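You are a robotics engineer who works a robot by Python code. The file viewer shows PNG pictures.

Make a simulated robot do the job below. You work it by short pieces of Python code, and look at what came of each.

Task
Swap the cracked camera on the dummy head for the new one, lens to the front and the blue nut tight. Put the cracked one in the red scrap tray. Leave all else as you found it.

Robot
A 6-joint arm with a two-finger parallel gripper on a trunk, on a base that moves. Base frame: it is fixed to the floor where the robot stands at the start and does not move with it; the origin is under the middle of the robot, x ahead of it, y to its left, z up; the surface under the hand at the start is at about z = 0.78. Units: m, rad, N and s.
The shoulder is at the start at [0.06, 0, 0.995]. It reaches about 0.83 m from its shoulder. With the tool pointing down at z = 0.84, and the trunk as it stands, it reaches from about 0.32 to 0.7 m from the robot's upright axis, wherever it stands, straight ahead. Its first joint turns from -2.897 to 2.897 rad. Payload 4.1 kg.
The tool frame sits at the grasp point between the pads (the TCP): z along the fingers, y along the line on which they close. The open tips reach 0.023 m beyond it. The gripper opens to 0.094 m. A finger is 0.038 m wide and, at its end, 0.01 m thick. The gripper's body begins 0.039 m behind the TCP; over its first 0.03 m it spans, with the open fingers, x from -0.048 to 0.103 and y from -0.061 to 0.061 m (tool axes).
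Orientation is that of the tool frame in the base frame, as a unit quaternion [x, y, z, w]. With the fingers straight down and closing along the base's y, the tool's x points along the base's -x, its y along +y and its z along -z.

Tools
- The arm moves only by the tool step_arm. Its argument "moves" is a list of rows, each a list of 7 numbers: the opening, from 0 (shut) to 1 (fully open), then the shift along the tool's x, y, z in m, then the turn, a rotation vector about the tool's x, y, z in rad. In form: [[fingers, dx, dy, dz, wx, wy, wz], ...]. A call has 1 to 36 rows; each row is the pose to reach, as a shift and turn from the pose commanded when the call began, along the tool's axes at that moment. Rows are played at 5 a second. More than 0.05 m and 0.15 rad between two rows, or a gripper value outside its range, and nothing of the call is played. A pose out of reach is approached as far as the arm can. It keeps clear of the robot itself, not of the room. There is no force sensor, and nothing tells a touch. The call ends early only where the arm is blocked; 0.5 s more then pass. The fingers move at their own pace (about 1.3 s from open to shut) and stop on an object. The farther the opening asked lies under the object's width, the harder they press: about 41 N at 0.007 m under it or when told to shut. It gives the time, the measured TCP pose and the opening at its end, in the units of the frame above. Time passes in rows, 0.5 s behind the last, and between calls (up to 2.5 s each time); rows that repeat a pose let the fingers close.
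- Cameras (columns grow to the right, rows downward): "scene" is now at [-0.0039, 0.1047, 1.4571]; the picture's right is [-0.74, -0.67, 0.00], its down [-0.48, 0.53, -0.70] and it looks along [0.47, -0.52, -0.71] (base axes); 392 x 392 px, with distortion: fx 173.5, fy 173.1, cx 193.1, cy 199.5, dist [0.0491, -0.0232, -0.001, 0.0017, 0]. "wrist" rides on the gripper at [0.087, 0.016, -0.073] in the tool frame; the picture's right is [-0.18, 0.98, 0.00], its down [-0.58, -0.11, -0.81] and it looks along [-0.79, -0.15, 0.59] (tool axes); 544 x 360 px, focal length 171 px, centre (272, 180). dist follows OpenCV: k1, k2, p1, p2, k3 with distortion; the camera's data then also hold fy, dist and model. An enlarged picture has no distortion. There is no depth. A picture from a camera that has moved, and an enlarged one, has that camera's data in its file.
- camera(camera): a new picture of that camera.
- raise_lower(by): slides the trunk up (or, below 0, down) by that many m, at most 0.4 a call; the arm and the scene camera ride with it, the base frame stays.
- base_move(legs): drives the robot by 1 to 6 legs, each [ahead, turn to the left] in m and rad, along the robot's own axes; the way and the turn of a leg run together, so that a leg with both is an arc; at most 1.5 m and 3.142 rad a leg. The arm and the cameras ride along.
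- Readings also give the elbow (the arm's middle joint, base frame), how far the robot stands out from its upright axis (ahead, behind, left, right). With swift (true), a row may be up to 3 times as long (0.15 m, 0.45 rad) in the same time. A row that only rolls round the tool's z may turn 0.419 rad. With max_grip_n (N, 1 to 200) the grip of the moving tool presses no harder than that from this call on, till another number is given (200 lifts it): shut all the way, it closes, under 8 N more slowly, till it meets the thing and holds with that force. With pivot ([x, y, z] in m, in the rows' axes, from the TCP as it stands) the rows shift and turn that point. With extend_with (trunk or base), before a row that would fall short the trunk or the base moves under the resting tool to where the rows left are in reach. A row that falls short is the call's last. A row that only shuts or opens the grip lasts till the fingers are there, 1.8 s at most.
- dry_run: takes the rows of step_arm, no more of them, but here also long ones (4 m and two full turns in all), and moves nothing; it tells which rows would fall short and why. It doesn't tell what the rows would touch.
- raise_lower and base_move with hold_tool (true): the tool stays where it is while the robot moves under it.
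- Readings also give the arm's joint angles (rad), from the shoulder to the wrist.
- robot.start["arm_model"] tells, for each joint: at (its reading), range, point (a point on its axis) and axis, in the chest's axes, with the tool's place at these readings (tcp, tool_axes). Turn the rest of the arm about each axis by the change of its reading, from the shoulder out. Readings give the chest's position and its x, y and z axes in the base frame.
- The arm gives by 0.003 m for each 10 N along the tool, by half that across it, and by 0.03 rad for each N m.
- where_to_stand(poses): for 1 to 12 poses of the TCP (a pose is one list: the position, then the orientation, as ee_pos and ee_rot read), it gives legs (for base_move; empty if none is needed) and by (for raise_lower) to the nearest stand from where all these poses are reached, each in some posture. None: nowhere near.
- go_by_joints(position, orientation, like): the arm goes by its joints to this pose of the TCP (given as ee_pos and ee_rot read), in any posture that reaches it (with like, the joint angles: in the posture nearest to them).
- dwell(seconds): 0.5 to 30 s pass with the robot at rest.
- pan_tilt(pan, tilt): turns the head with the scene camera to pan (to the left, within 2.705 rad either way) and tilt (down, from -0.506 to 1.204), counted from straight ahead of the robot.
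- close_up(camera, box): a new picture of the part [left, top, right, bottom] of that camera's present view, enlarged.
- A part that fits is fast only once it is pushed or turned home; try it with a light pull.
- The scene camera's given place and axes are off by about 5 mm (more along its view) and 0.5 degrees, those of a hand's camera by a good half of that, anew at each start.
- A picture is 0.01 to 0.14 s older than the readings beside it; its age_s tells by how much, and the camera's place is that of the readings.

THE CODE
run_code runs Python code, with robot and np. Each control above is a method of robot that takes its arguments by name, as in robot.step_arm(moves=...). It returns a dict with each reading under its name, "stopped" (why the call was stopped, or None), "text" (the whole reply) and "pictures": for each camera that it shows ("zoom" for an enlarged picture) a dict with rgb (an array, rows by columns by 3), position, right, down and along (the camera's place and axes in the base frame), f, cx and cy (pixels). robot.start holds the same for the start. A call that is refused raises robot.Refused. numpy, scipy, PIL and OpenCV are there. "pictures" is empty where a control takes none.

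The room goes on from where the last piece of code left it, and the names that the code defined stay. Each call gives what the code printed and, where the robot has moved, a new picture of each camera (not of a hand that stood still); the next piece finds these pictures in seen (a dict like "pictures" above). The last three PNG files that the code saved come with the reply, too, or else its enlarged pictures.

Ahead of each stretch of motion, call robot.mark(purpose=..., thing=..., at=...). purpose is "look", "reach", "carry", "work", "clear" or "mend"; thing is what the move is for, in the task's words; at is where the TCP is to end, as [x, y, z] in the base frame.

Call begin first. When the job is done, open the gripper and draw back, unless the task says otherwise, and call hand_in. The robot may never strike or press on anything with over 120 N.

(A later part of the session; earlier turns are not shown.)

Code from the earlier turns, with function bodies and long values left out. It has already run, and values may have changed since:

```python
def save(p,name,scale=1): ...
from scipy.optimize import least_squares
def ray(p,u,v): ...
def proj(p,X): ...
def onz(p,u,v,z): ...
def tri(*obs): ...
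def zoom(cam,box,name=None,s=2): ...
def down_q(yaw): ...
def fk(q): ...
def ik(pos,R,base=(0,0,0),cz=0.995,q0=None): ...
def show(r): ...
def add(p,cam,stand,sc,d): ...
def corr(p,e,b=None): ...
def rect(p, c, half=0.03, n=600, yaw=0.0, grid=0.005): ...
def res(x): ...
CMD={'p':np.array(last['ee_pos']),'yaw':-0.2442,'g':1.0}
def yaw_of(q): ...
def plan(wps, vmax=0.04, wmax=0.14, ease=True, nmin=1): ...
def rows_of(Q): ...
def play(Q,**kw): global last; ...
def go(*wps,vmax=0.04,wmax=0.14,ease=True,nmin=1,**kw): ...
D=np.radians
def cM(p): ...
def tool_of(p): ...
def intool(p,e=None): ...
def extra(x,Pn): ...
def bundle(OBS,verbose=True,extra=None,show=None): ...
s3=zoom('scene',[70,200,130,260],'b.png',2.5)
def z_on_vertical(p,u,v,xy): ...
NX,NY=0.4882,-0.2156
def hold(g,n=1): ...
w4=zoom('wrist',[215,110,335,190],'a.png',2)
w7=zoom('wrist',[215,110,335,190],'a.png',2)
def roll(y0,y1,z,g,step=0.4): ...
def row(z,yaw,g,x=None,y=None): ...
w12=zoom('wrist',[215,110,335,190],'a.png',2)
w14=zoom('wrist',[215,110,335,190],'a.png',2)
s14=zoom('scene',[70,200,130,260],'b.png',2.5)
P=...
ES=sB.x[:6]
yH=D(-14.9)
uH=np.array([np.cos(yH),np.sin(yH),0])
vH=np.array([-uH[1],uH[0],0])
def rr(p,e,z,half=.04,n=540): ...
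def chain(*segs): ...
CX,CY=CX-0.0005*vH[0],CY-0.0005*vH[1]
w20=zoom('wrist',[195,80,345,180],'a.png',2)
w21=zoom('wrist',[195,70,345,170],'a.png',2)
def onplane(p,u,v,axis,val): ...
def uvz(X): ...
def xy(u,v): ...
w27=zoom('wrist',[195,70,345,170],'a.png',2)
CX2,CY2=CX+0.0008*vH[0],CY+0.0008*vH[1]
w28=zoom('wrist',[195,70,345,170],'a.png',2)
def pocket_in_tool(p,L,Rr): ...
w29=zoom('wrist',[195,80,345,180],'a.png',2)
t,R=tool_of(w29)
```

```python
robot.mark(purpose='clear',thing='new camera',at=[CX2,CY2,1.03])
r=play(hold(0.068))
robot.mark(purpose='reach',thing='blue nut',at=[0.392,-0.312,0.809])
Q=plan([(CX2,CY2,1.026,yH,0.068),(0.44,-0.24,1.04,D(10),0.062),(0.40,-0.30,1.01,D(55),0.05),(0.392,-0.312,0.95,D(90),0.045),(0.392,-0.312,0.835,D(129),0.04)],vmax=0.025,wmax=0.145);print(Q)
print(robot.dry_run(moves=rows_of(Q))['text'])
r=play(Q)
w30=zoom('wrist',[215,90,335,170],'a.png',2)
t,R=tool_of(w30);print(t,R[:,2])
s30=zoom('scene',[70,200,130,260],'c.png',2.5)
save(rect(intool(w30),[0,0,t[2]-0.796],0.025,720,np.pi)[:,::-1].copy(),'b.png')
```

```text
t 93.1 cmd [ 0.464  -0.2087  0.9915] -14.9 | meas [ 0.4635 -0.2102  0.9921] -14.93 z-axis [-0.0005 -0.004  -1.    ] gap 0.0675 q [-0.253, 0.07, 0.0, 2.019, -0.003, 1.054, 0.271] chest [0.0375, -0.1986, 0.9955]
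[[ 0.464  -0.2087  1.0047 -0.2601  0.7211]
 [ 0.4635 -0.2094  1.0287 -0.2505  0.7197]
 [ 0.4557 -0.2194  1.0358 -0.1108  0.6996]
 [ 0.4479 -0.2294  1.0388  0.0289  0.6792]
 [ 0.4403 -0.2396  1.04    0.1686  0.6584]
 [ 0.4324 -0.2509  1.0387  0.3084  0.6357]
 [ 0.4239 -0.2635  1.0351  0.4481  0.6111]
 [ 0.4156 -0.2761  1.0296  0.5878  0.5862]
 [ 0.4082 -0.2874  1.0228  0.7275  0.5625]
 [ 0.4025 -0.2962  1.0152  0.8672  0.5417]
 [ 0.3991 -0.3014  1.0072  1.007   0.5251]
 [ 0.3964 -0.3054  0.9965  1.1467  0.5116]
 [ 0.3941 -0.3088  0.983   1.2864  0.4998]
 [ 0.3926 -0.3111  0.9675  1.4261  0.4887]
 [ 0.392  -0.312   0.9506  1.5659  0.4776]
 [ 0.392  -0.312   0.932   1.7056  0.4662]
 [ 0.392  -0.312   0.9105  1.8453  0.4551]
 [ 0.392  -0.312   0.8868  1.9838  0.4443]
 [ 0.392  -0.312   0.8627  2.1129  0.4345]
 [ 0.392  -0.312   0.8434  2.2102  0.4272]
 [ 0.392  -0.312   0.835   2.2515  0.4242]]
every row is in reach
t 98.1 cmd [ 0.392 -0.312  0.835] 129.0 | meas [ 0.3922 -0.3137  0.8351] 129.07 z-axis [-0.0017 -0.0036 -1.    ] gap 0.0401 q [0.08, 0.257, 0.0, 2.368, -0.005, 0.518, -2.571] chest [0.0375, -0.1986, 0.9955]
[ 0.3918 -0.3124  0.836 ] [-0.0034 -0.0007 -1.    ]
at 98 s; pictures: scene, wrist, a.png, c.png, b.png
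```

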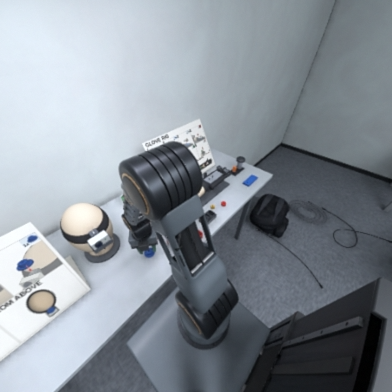

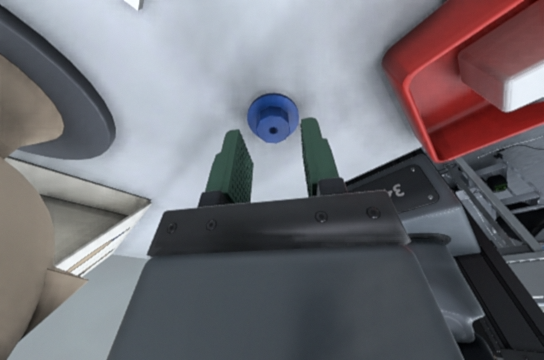

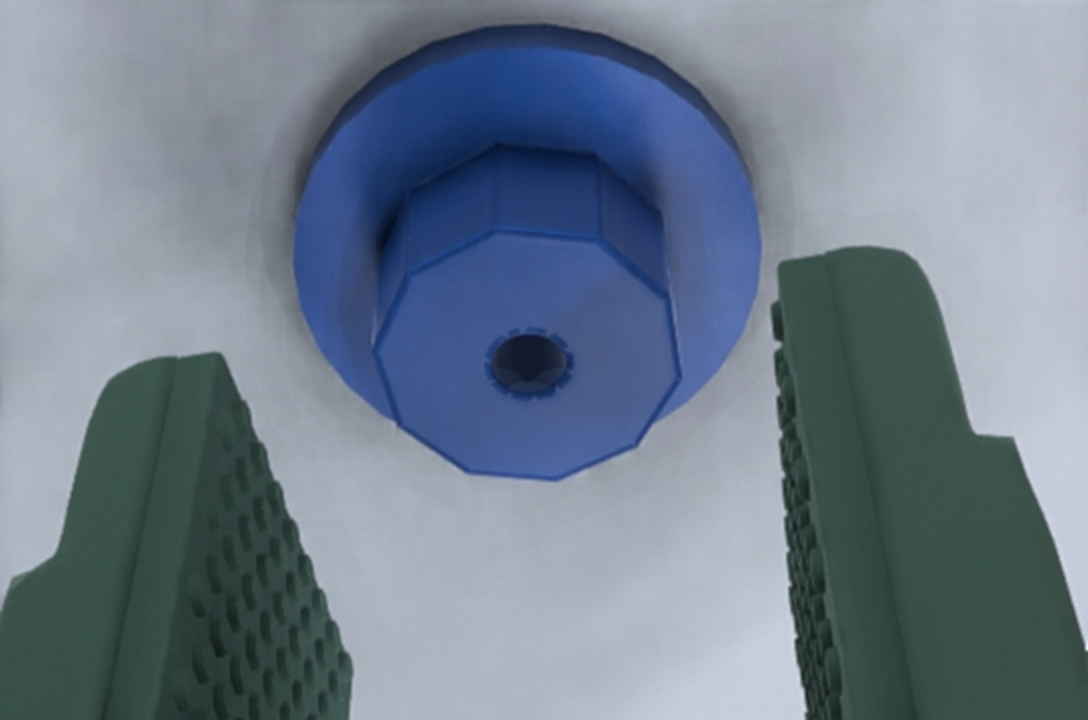

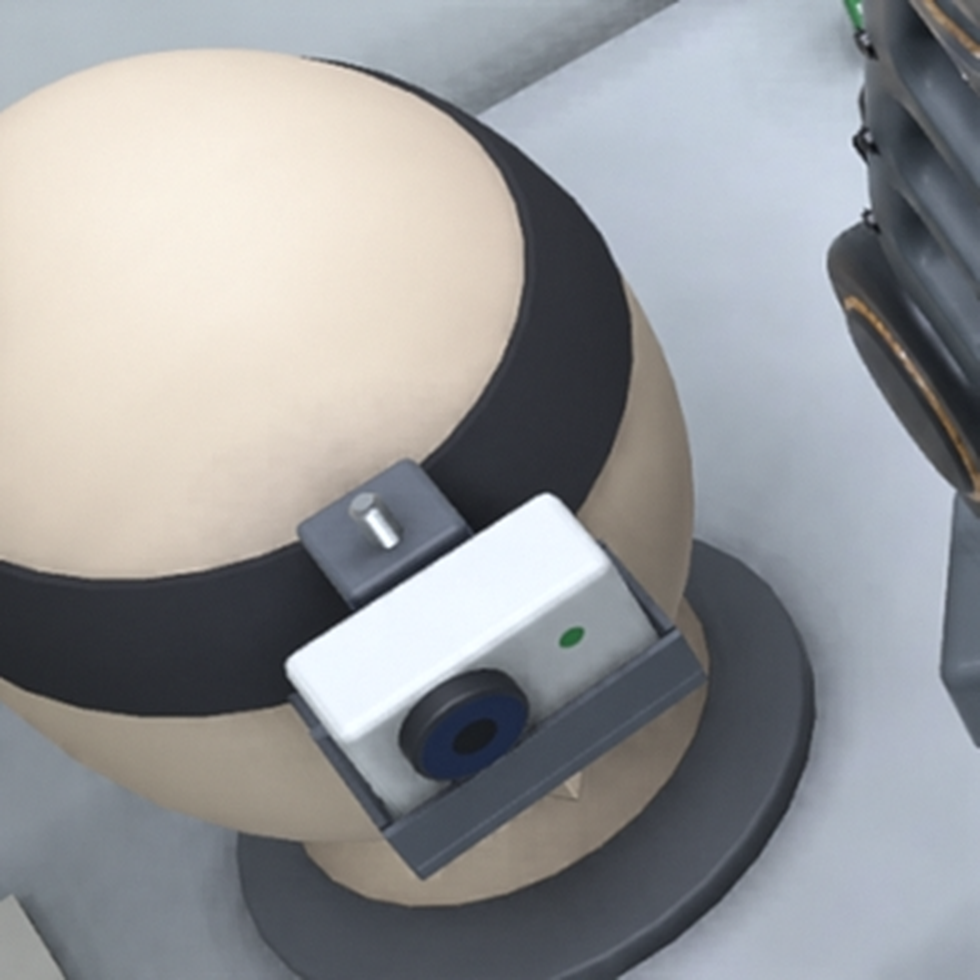

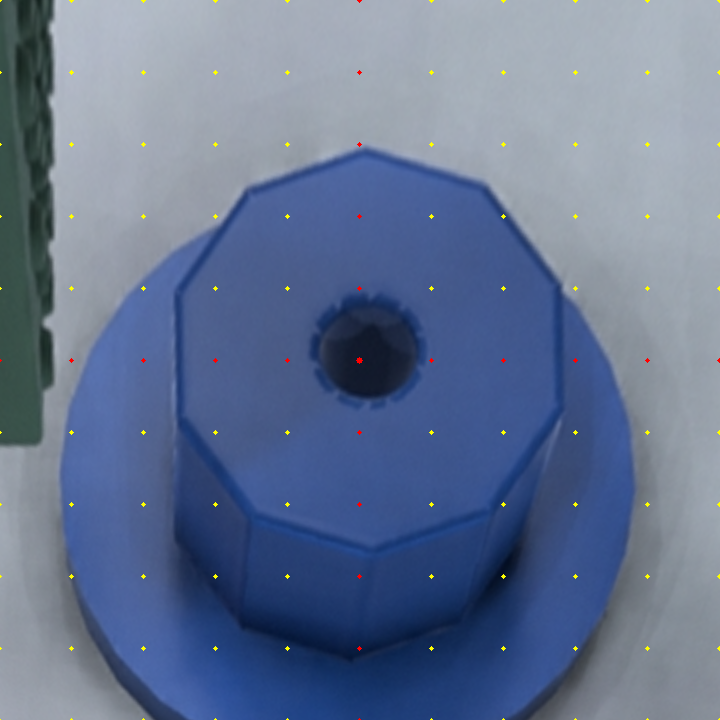

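```python
tgt=CMD['p']+down_q(CMD['yaw']).apply([0,-0.0004,0]);tgt[2]=0.8086
Q=plan([(*tgt,D(129.5),0.037)],vmax=0.01)
Qc=Q[-1:].copy();Qc[:,4]=0
r=play(np.vstack([Q,Q[-1:],Qc]))
w31=zoom('wrist',[215,110,335,190],'a.png',2)
t,R=tool_of(w31);print(t,R[:,2])
save((0.5*w31['rgb']+0.5*w4['rgb']).astype(np.uint8),'b.png',2)
```

```text
t 99.9 cmd [ 0.3923 -0.3117  0.8086] 129.5 | meas [ 0.392  -0.3115  0.8076] 129.43 z-axis [-0.0035 -0.0028 -1.    ] gap 0.0265 q [0.077, 0.347, 0.0, 2.365, -0.007, 0.431, -2.576] chest [0.0376, -0.1986, 0.9955]
[ 0.3923 -0.312   0.8074] [-0.004 -0.001 -1.   ]
at 100 s; pictures: scene, wrist, a.png, b.png
```

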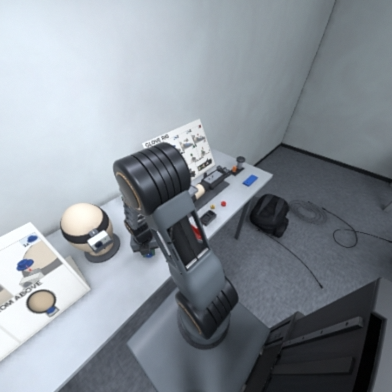

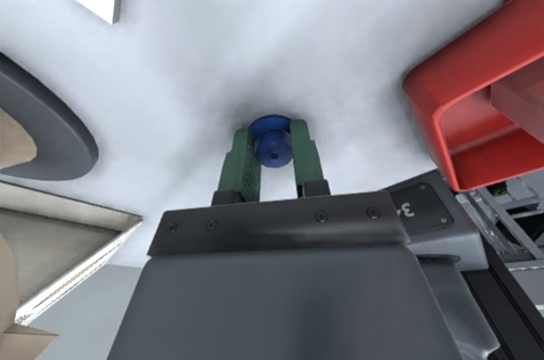

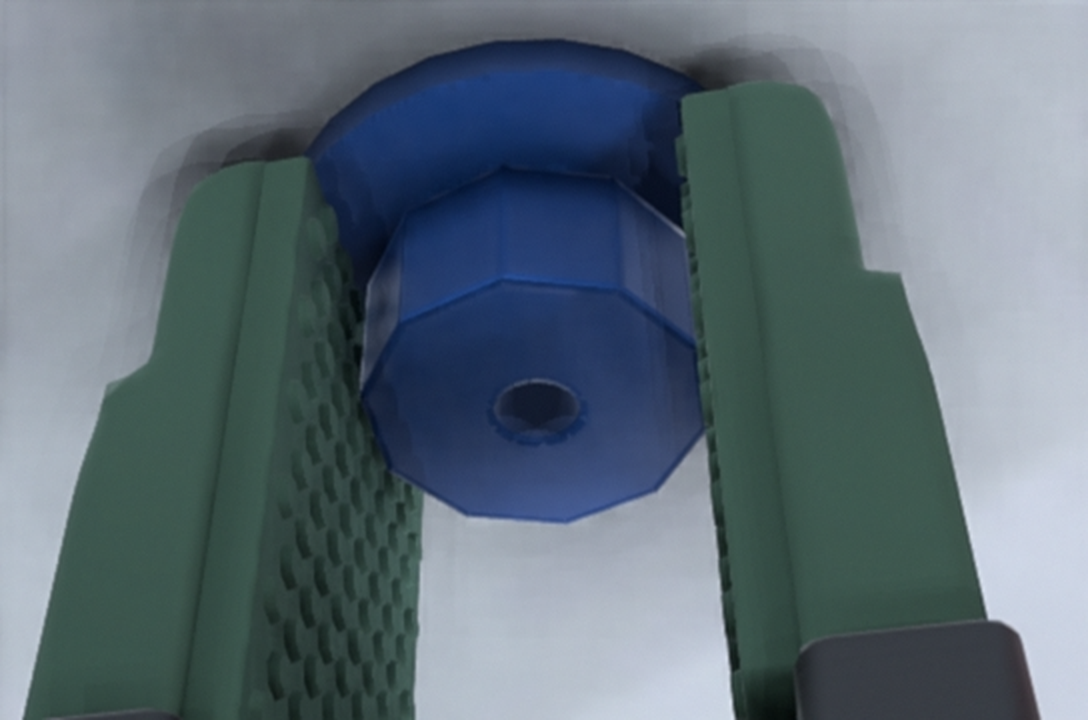

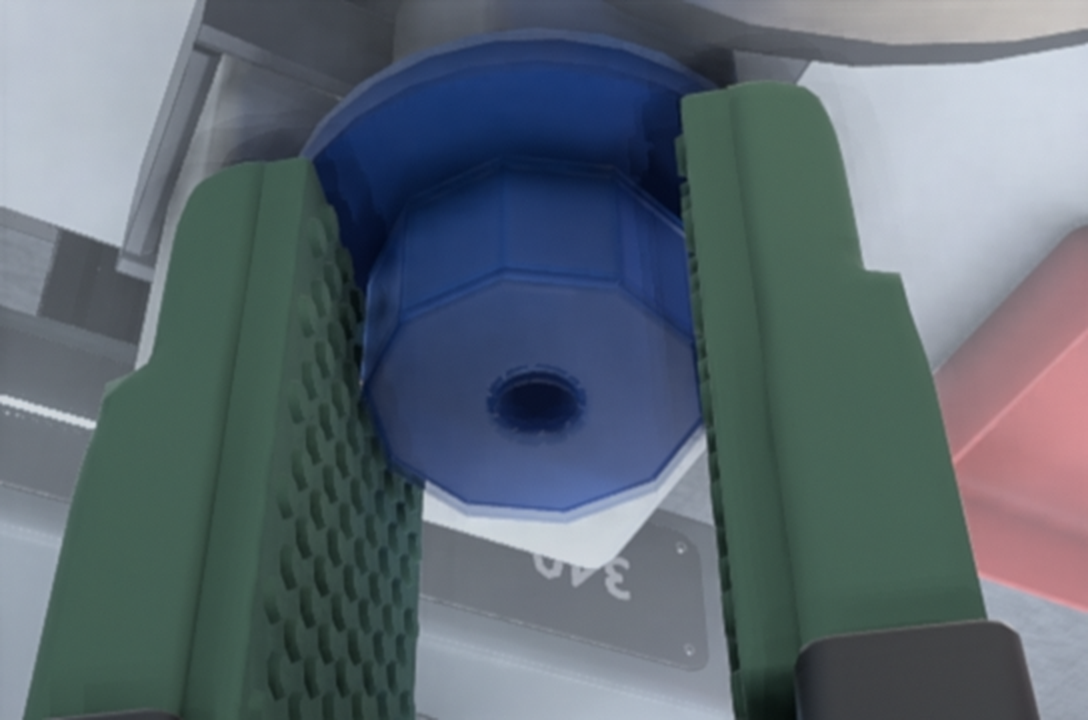

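```python
def nutfit(p,V,a0=0):
    def f(x):
        a=x[3]+np.arange(10)*D(36)
        X=np.c_[x[0]+0.01385*np.cos(a),x[1]+0.01385*np.sin(a),np.full(10,x[2])]
        return (2*proj(intool(p),X)-np.array(V)).ravel()
    s=least_squares(f,[0,0,0.012,0],x_scale=0.001);return s.x[:3],np.degrees(s.x[3]),np.abs(s.fun).max()
print(nutfit(w31,[(501,279),(621,290),(696,347),(706,428),(657,491),(568,523),(468,516),(390,468),(362,397),(398,323)]))
print(nutfit(w4,[(504,268),(620,279),(695,335),(703,415),(657,479),(565,511),(468,503),(393,457),(364,385),(403,311)]))
robot.mark(purpose='carry',thing='blue nut (onto the stud)',at=[NX,NY,1.023])
p0=CMD['p']
Q=plan([(p0[0],p0[1],0.95,D(140),0),(0.40,-0.302,1.015,D(149),0),(0.44,-0.262,1.05,D(158),0),(0.478,-0.226,1.052,D(164),0),(NX,NY,1.034,D(165),0)],vmax=0.035);print(Q)
print(robot.dry_run(moves=rows_of(Q))['text'])
r=play(Q)
w32=zoom('wrist',[215,90,335,170],'a.png',2)
t,R=tool_of(w32);print(t,R[:,2])
s32=zoom('scene',[70,200,130,260],'b.png',2.5)
```

```text
(array([-0.0001, -0.0001,  0.011 ]), np.float64(-0.6858680540706047), np.float64(2.791186494209967))
(array([-0.0008, -0.0001,  0.0131]), np.float64(-0.4243453214683374), np.float64(3.2138895518085064))
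[[ 0.3923 -0.3117  0.8268  2.2726  0.    ]
 [ 0.3923 -0.3117  0.8598  2.3055  0.    ]
 [ 0.3923 -0.3117  0.8928  2.3496  0.    ]
 [ 0.3923 -0.3117  0.9258  2.4018  0.    ]
 [ 0.3925 -0.3115  0.9588  2.4597  0.    ]
 [ 0.3954 -0.3078  0.9914  2.5325  0.    ]
 [ 0.403  -0.2987  1.0219  2.6242  0.    ]
 [ 0.4213 -0.2802  1.0418  2.6984  0.    ]
 [ 0.4439 -0.2582  1.0504  2.7702  0.    ]
 [ 0.468  -0.2356  1.0518  2.8391  0.    ]
 [ 0.4844 -0.2195  1.0442  2.8744  0.    ]
 [ 0.4882 -0.2156  1.034   2.8798  0.    ]]
every row is in reach
t 102.8 cmd [ 0.4882 -0.2156  1.034 ] 165.0 | meas [ 0.49   -0.2172  1.0342] 164.83 z-axis [ 0.0034 -0.0045 -1.    ] gap 0.0265 q [-0.236, 0.099, 0.0, 1.85, -0.003, 1.19, -2.883] chest [0.0375, -0.1985, 0.9955]
[ 0.4886 -0.217   1.0342] [ 0.0006 -0.0032 -1.    ]
at 103 s; pictures: scene, wrist, a.png, b.png
```

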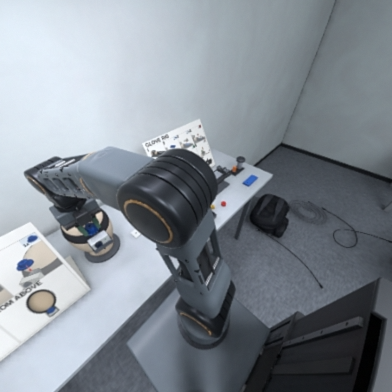

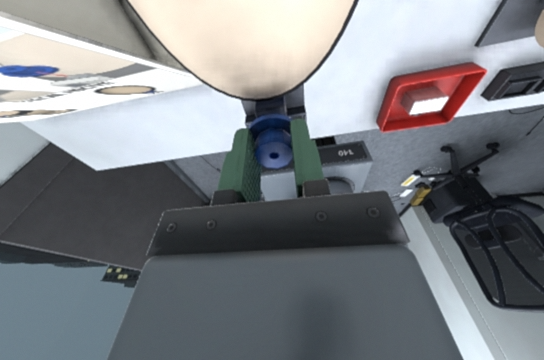

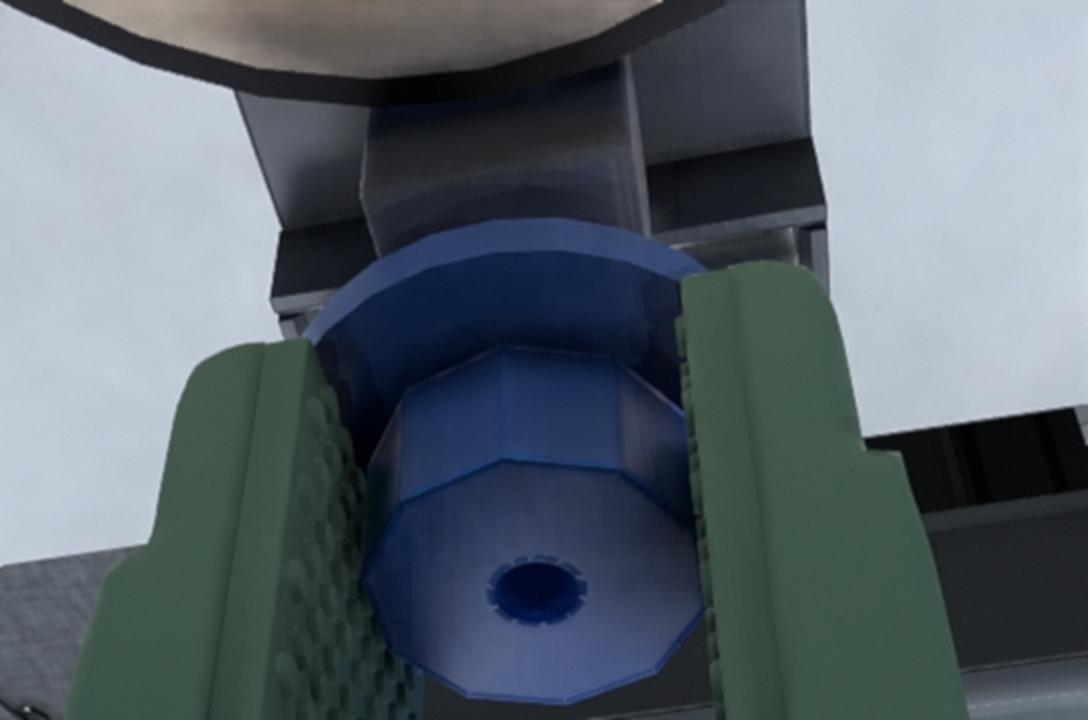

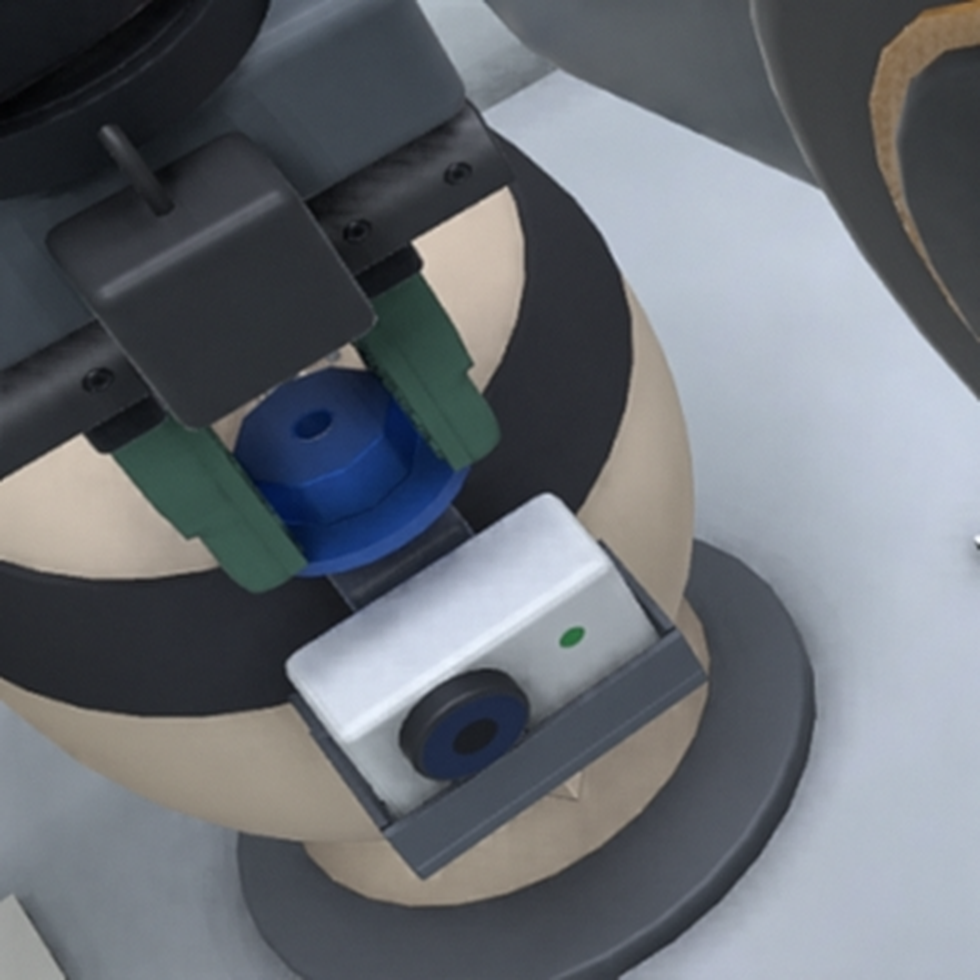

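```python
def off(p,u,v,z):
    X=onz(corr(p,ES),u/2.5,v/2.5,z);return uvz(X-P['nut'])
print('tight',off(s3,349,480,1.007),'s14',off(s14,340,468,1.0106),'stud',off(s30,364,503,1.0),'now',off(s32,313,424,1.0342-0.0118))
# pocket's back wall in the tool frame, old view against present view
def two(p,L,Rr):
    def f(x):
        a=np.array([x[0]+x[3],x[1]+0.0302,x[2]]);b=np.array([x[0]-x[3],x[1]-0.0302,x[2]])
        return (2*proj(intool(p),np.array([a,b]))-np.array([L,Rr])).ravel()
    return least_squares(f,[-0.01,0,0.07,0],x_scale=0.001).x
print('foot of the back wall: w14',two(w14,(832,3),(274,97)),'w12',two(w12,(835,6),(277,99)),'w7',two(w7,(834,15),(274,111)),'now',two(w32,(811,137),(281,232)))
```

```text
tight [ 0.0003 -0.0002 -0.    ] s14 [ 0.0008 -0.0001  0.0036] stud [-0.      0.0001 -0.007 ] now [ 0.0023 -0.0007  0.0154]
foot of the back wall: w14 [-0.0084 -0.      0.0721  0.    ] w12 [-0.0086  0.0003  0.0719 -0.    ] w7 [-0.0088 -0.      0.0703  0.0002] now [-0.0101 -0.0009  0.0837  0.0002]
at 103 s; pictures: none, as the robot has not moved
```

```python
p1=np.array([NX,NY,0])-0.0013*uH+0.0006*vH
r=play(np.vstack([row(1.032,D(165),0,p1[0],p1[1]),row(1.030,D(165),0,p1[0],p1[1])]))
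w33=zoom('wrist',[215,90,335,170],'a.png',2)
t,R=tool_of(w33);print(t,R[:,2])
s33=zoom('scene',[70,200,130,260],'b.png',2.5)
```

```text
t 103.5 cmd [ 0.4871 -0.2147  1.03  ] 165.0 | meas [ 0.4878 -0.2161  1.0307] 164.83 z-axis [ 0.0015 -0.0042 -1.    ] gap 0.0265 q [-0.237, 0.098, 0.0, 1.862, -0.003, 1.18, -2.88] chest [0.0376, -0.1986, 0.9955]
[ 0.4887 -0.2163  1.0291] [-0.0004 -0.0033 -1.    ]
at 104 s; pictures: scene, wrist, a.png, b.png
```

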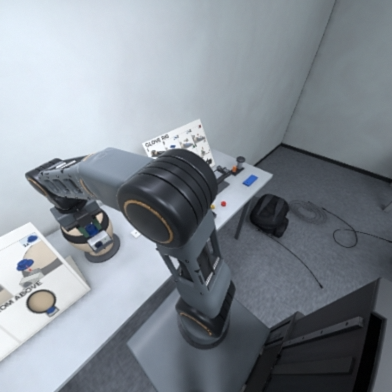

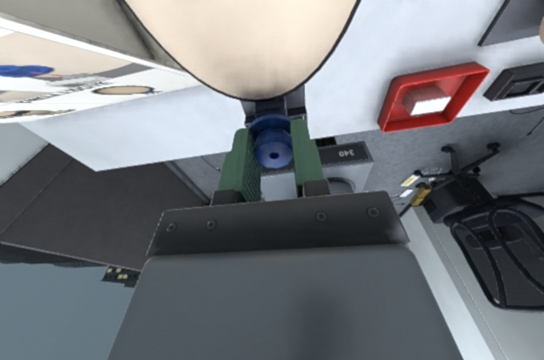

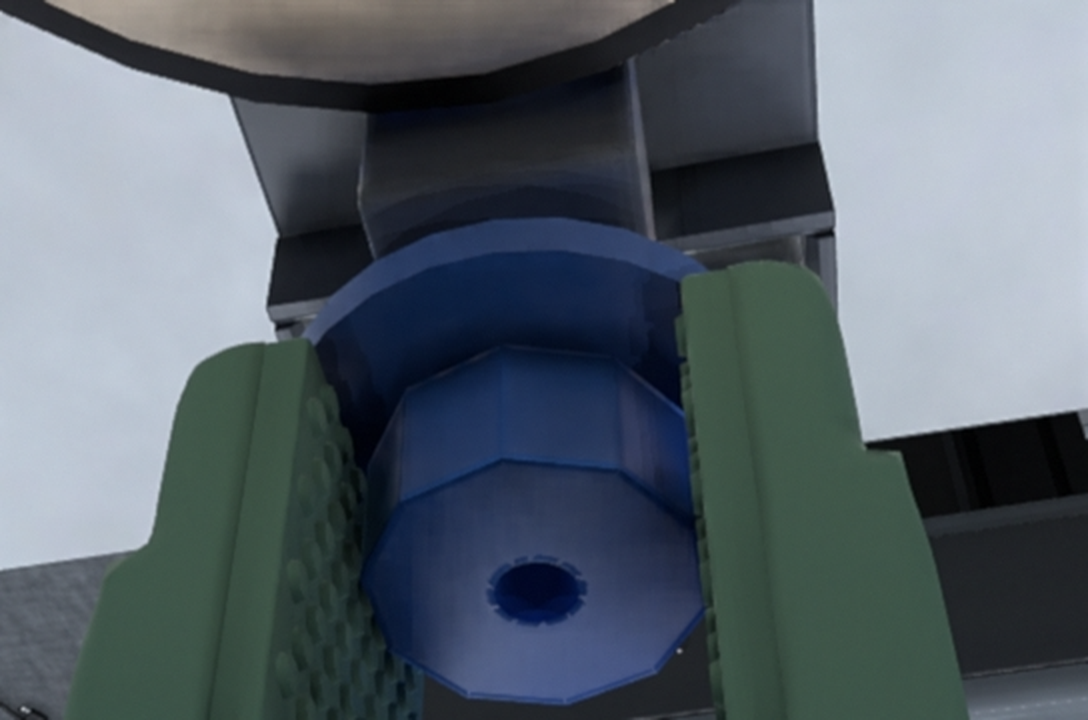

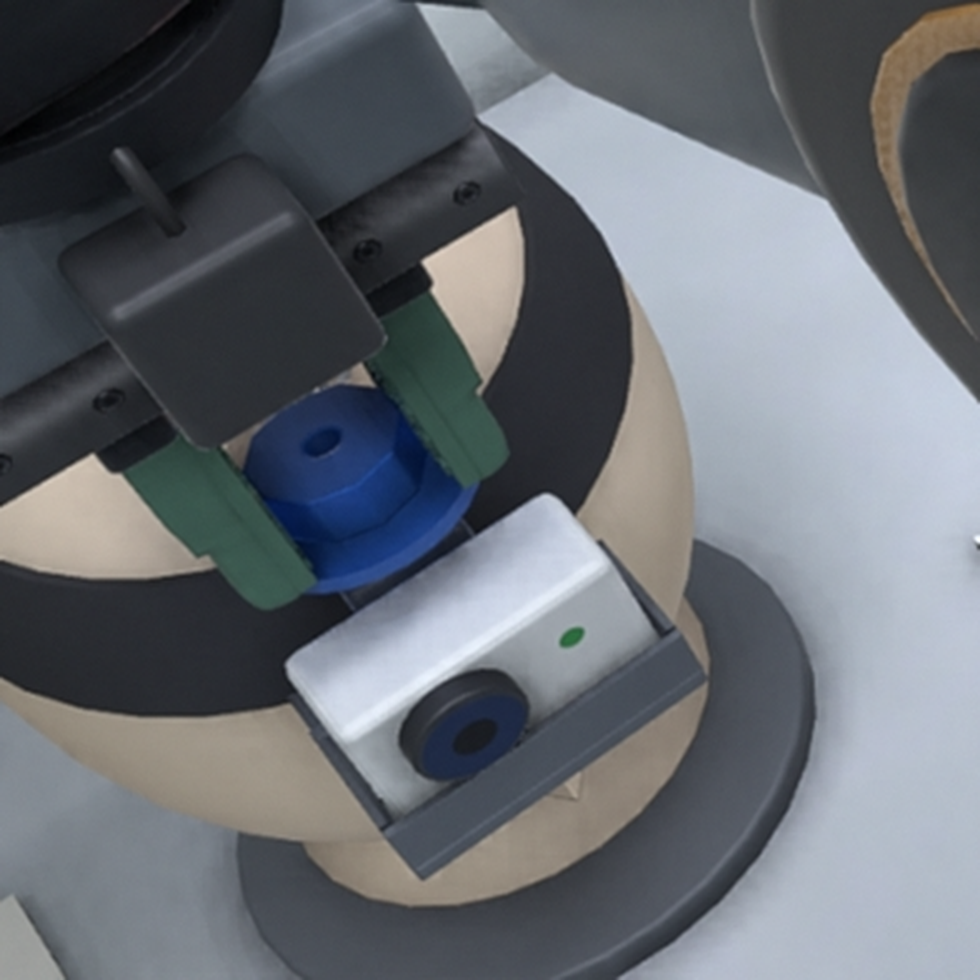

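```python
print('now',off(s33,322,441,1.0300-0.0115))
print('foot of the back wall: now',two(w33,(818,142),(277,238)))
```

```text
now [ 0.0013 -0.0003  0.0115]
foot of the back wall: now [-0.0086 -0.0005  0.08    0.0002]
at 104 s; pictures: none, as the robot has not moved
```

```python
p1=p1-0.0002*uH+0.0003*vH
r=play(np.vstack([row(z,D(165),0,p1[0],p1[1]) for z in (1.0275,1.025,1.0225,1.0205)]))
w34=zoom('wrist',[215,90,335,170],'a.png',2)
t,R=tool_of(w34);print(t,R[:,2])
s34=zoom('scene',[70,200,130,260],'b.png',2.5)
```

```text
t 104.6 cmd [ 0.487  -0.2143  1.0205] 165.0 | meas [ 0.4884 -0.2173  1.0213] 164.71 z-axis [ 0.0034 -0.0045 -1.    ] gap 0.0265 q [-0.239, 0.105, 0.0, 1.88, -0.003, 1.152, -2.878] chest [0.0378, -0.1987, 0.9956]
[ 0.4887 -0.2144  1.022 ] [ 0.0024 -0.0042 -1.    ]
at 105 s; pictures: scene, wrist, a.png, b.png
```

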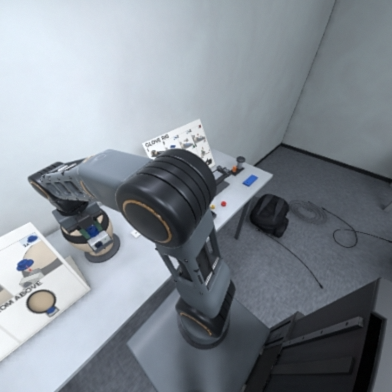

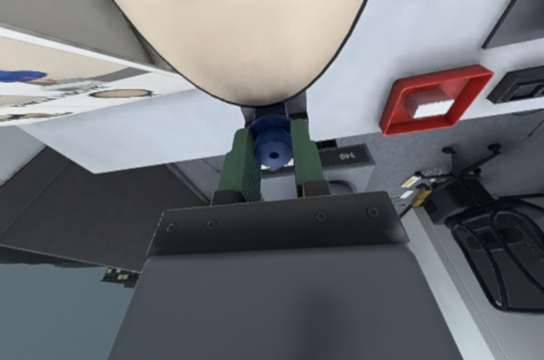

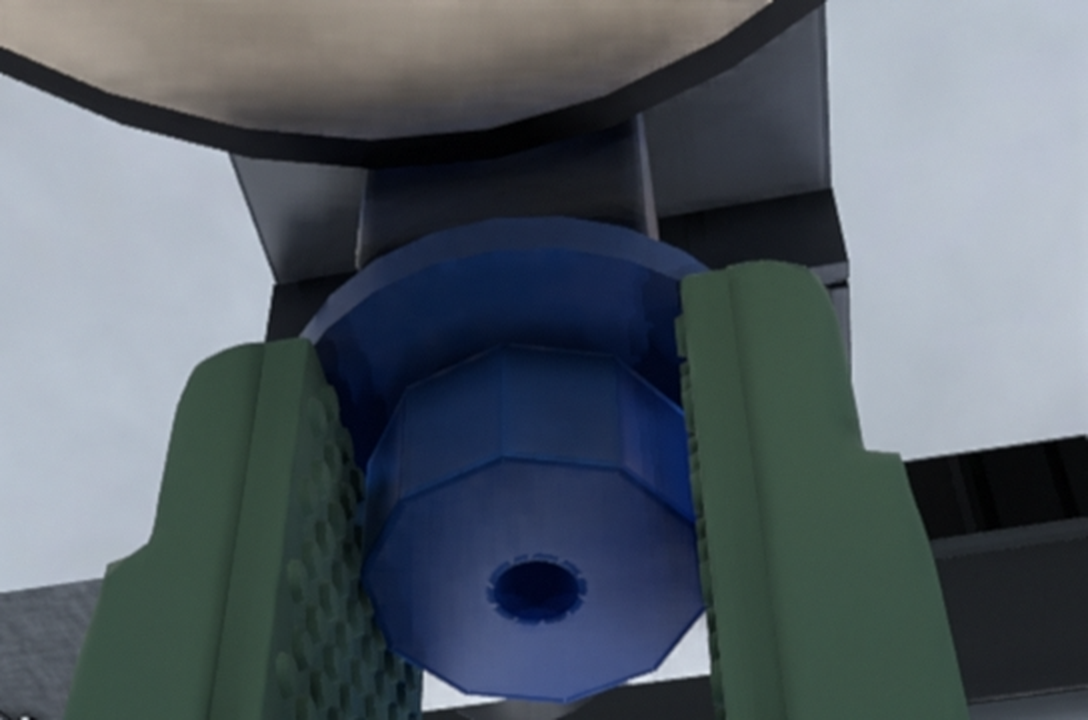

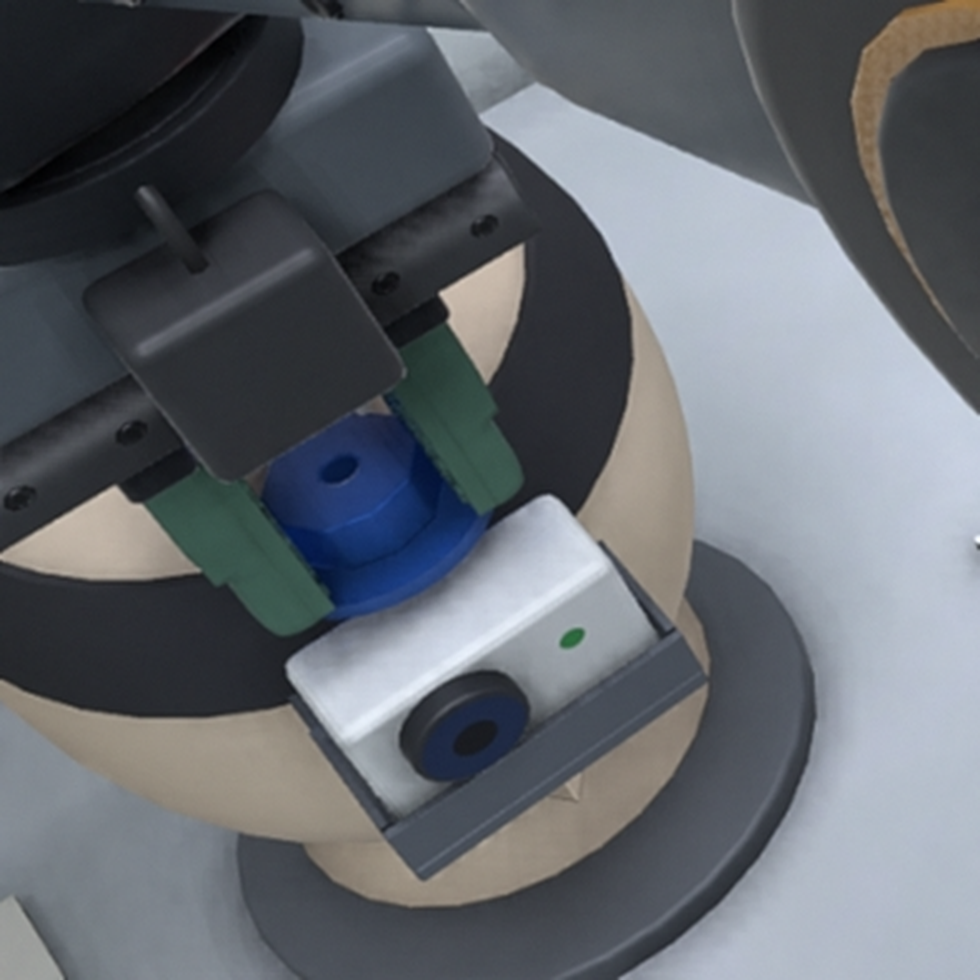

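```python
NX,NY=0.4878,-0.2152
robot.mark(purpose='work',thing='blue nut (screw on and tighten)',at=[NX,NY,1.019])
Q=np.vstack([row(1.0192,D(160),0),roll(D(160),D(-159),1.0192,0,0.3)])
r=play(Q)
w35=zoom('wrist',[215,110,335,190],'a.png',2)
t,R=tool_of(w35);print(t,R[:,2])
s35=zoom('scene',[70,200,130,260],'b.png',2.5)
r=play(row(1.0235,D(-159),0))
w36=zoom('wrist',[215,110,335,190],'c.png',2)
t,R=tool_of(w36);print(t,R[:,2])
```

```text
t 109.2 cmd [ 0.4878 -0.2152  1.0192] -159.0 | meas [ 0.4886 -0.2182  1.0212] -159.02 z-axis [ 0.0063 -0.0009 -1.    ] gap 0.0265 q [-0.237, 0.106, 0.0, 1.881, -0.002, 1.15, 2.766] chest [0.0376, -0.1984, 0.9955]
[ 0.4886 -0.2151  1.0204] [ 0.0052 -0.0028 -1.    ]
t 109.5 cmd [ 0.4878 -0.2152  1.0235] -159.0 | meas [ 0.4887 -0.2182  1.0212] -159.13 z-axis [ 0.0043 -0.0012 -1.    ] gap 0.0265 q [-0.237, 0.106, 0.0, 1.88, -0.002, 1.152, 2.77] chest [0.0377, -0.1986, 0.9953]
[ 0.4887 -0.215   1.0204] [ 0.0035 -0.003  -1.    ]
at 110 s; pictures: scene, wrist, a.png, b.png, c.png
```

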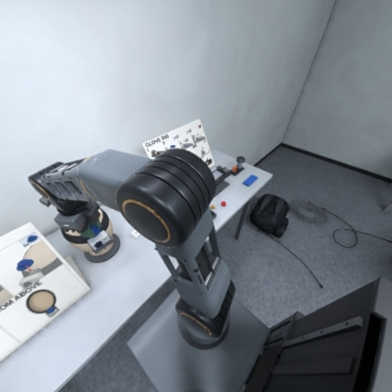

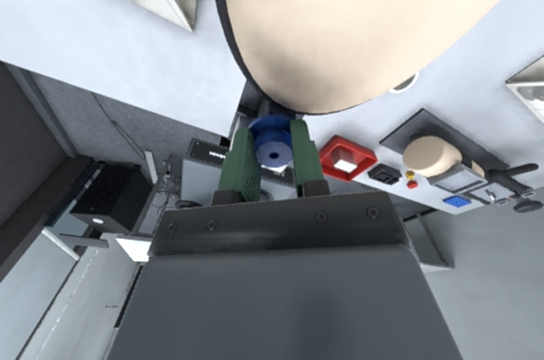

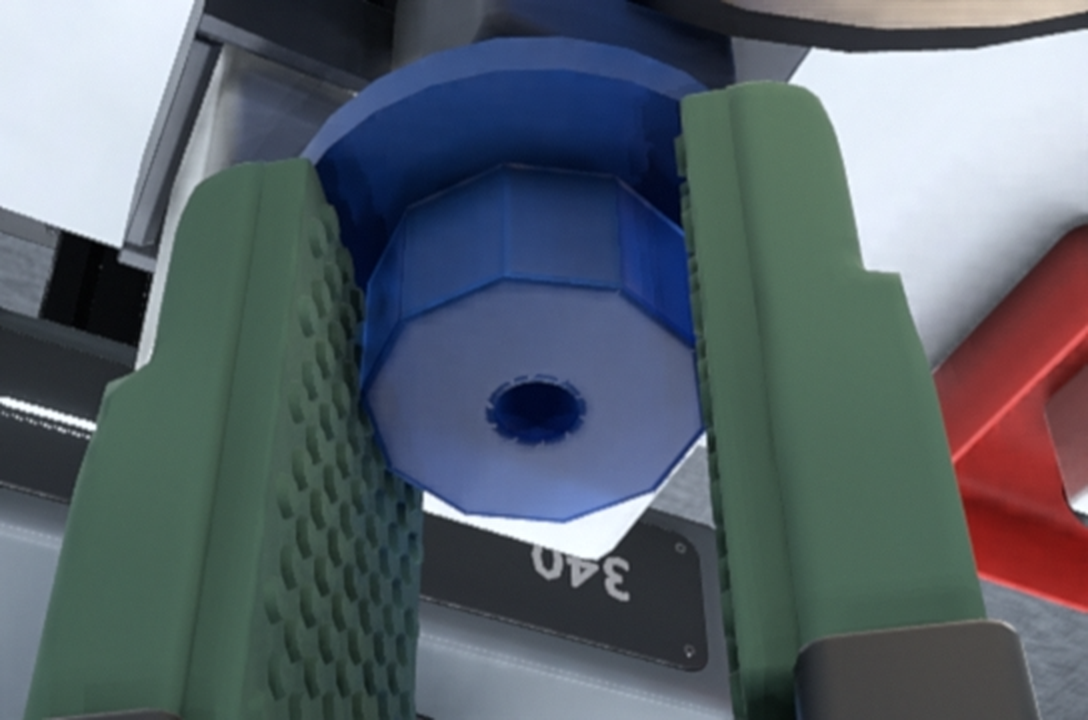

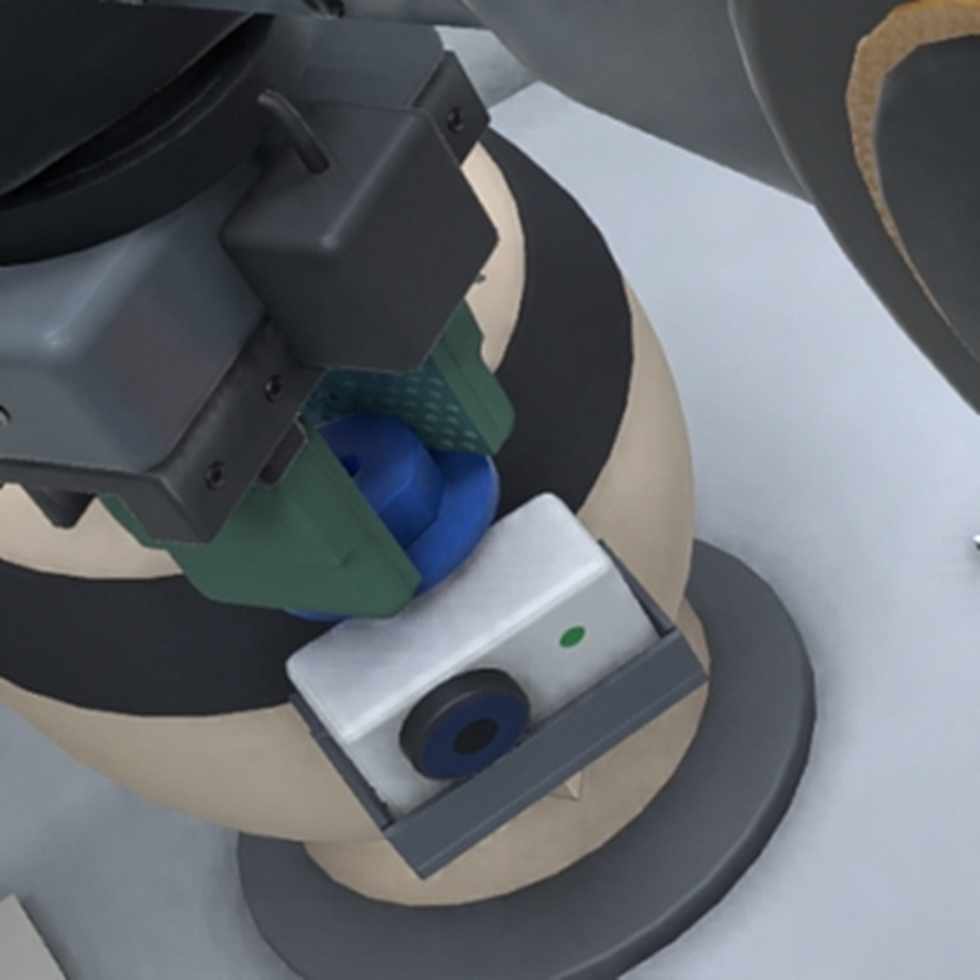

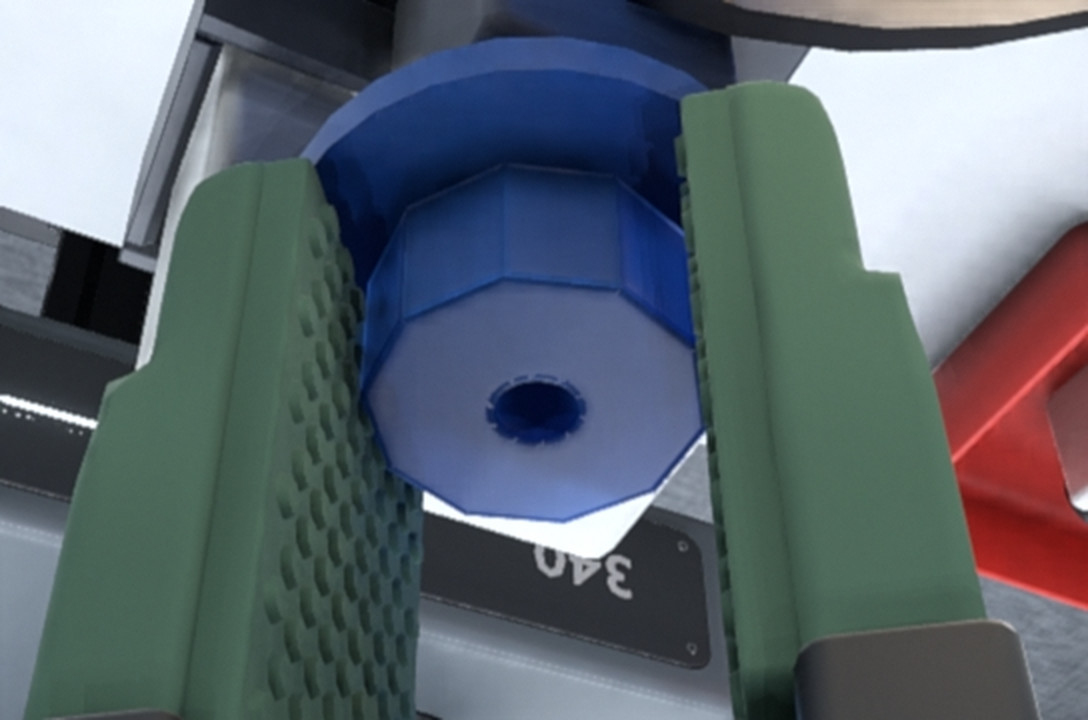

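```python
NX,NY=0.4882,-0.2155
def stroke(zb,zg,zt,yend=-159,ystart=165):
    return np.vstack([row(zb,CMD['yaw'],0.034),roll(CMD['yaw'],D(ystart),zb,0.034),row(zg,D(ystart),0.034),row(zg,D(ystart),0.0),row(zt,D(ystart-5),0),roll(D(ystart-5),D(yend),zt,0,0.33)])
Q=stroke(1.0235,1.0222,1.0208);print(len(Q))
r=play(Q[:18]);r=play(Q[18:]) if not r['stopped'] else r
w37=zoom('wrist',[215,110,335,190],'a.png',2)
t,R=tool_of(w37);print(t,R[:,2])
s37=zoom('scene',[70,200,130,260],'b.png',2.5)
```

```text
38
t 114.0 cmd [ 0.4882 -0.2155  1.0222] 165.0 | meas [ 0.4889 -0.2154  1.0221] 164.83 z-axis [-0.0022 -0.0017 -1.    ] gap 0.0345 q [-0.236, 0.108, 0.0, 1.874, 0.0, 1.159, -2.887] chest [0.0375, -0.1986, 0.9955]
t 118.9 cmd [ 0.4882 -0.2155  1.0208] -159.0 | meas [ 0.4903 -0.2165  1.0212] -159.27 z-axis [ 0.0012  0.0043 -1.    ] gap 0.0255 q [-0.234, 0.108, 0.0, 1.878, 0.005, 1.154, 2.77] chest [0.0378, -0.1984, 0.9955]
[ 0.4888 -0.2156  1.0197] [-0.001   0.0037 -1.    ]
at 119 s; pictures: scene, wrist, a.png, b.png
```

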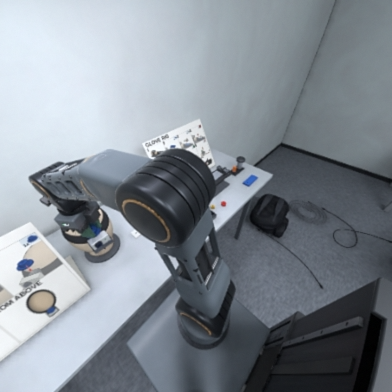

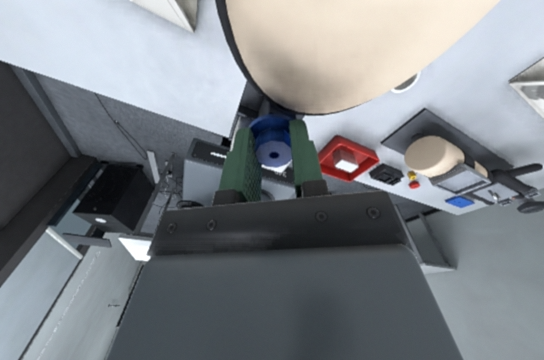

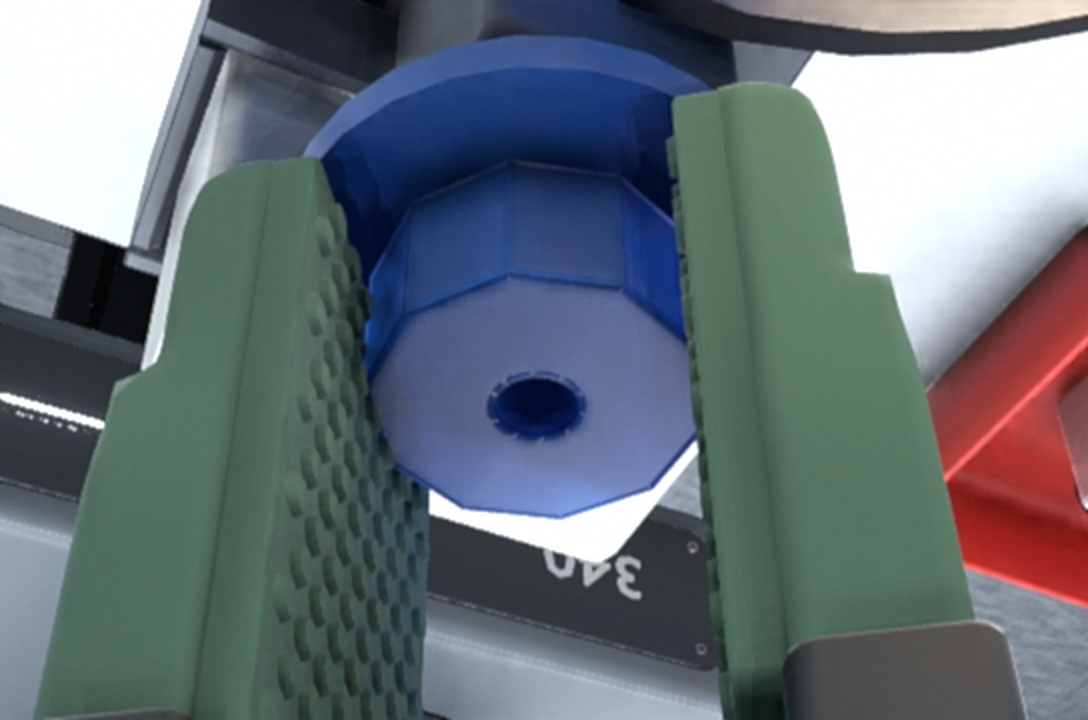

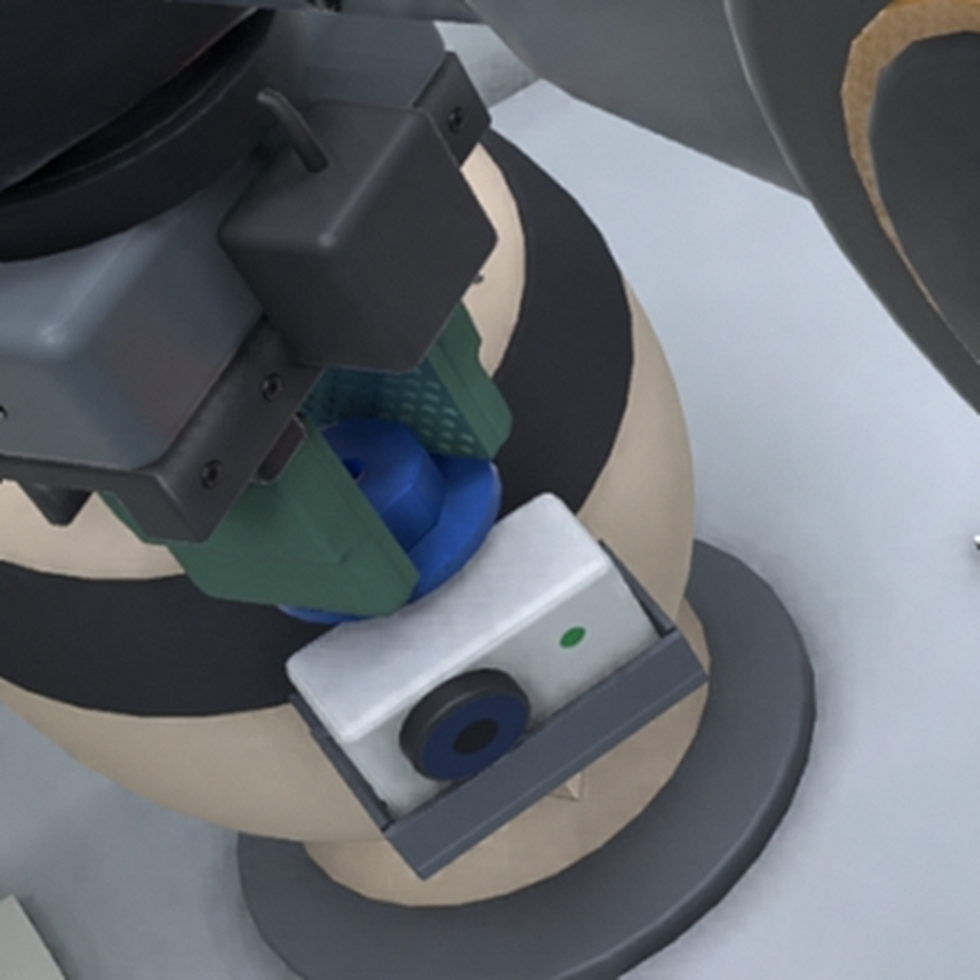

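```python
Q=stroke(1.0222,1.0215,1.0203,ystart=163,yend=-161)
r=play(Q[:18]);r=play(Q[18:]) if not r['stopped'] else r
w38=zoom('wrist',[215,110,335,190],'a.png',2)
t,R=tool_of(w38);print(t,R[:,2])
s38=zoom('scene',[70,200,130,260],'b.png',2.5)
```

```text
t 122.7 cmd [ 0.4882 -0.2155  1.0215] 163.0 | meas [ 0.4881 -0.2159  1.0217] 163.32 z-axis [-0.0045 -0.0034 -1.    ] gap 0.0344 q [-0.239, 0.11, 0.0, 1.874, -0.003, 1.161, -2.854] chest [0.0376, -0.1985, 0.9955]
t 127.5 cmd [ 0.4882 -0.2155  1.0203] -161.0 | meas [ 0.4886 -0.2156  1.0203] -161.11 z-axis [ 0.002   0.0003 -1.    ] gap 0.0249 q [-0.236, 0.108, 0.0, 1.881, 0.002, 1.15, 2.801] chest [0.0377, -0.1985, 0.9955]
[ 0.4881 -0.215   1.0198] [ 0.0021  0.0005 -1.    ]
at 127 s; pictures: scene, wrist, a.png, b.png
```

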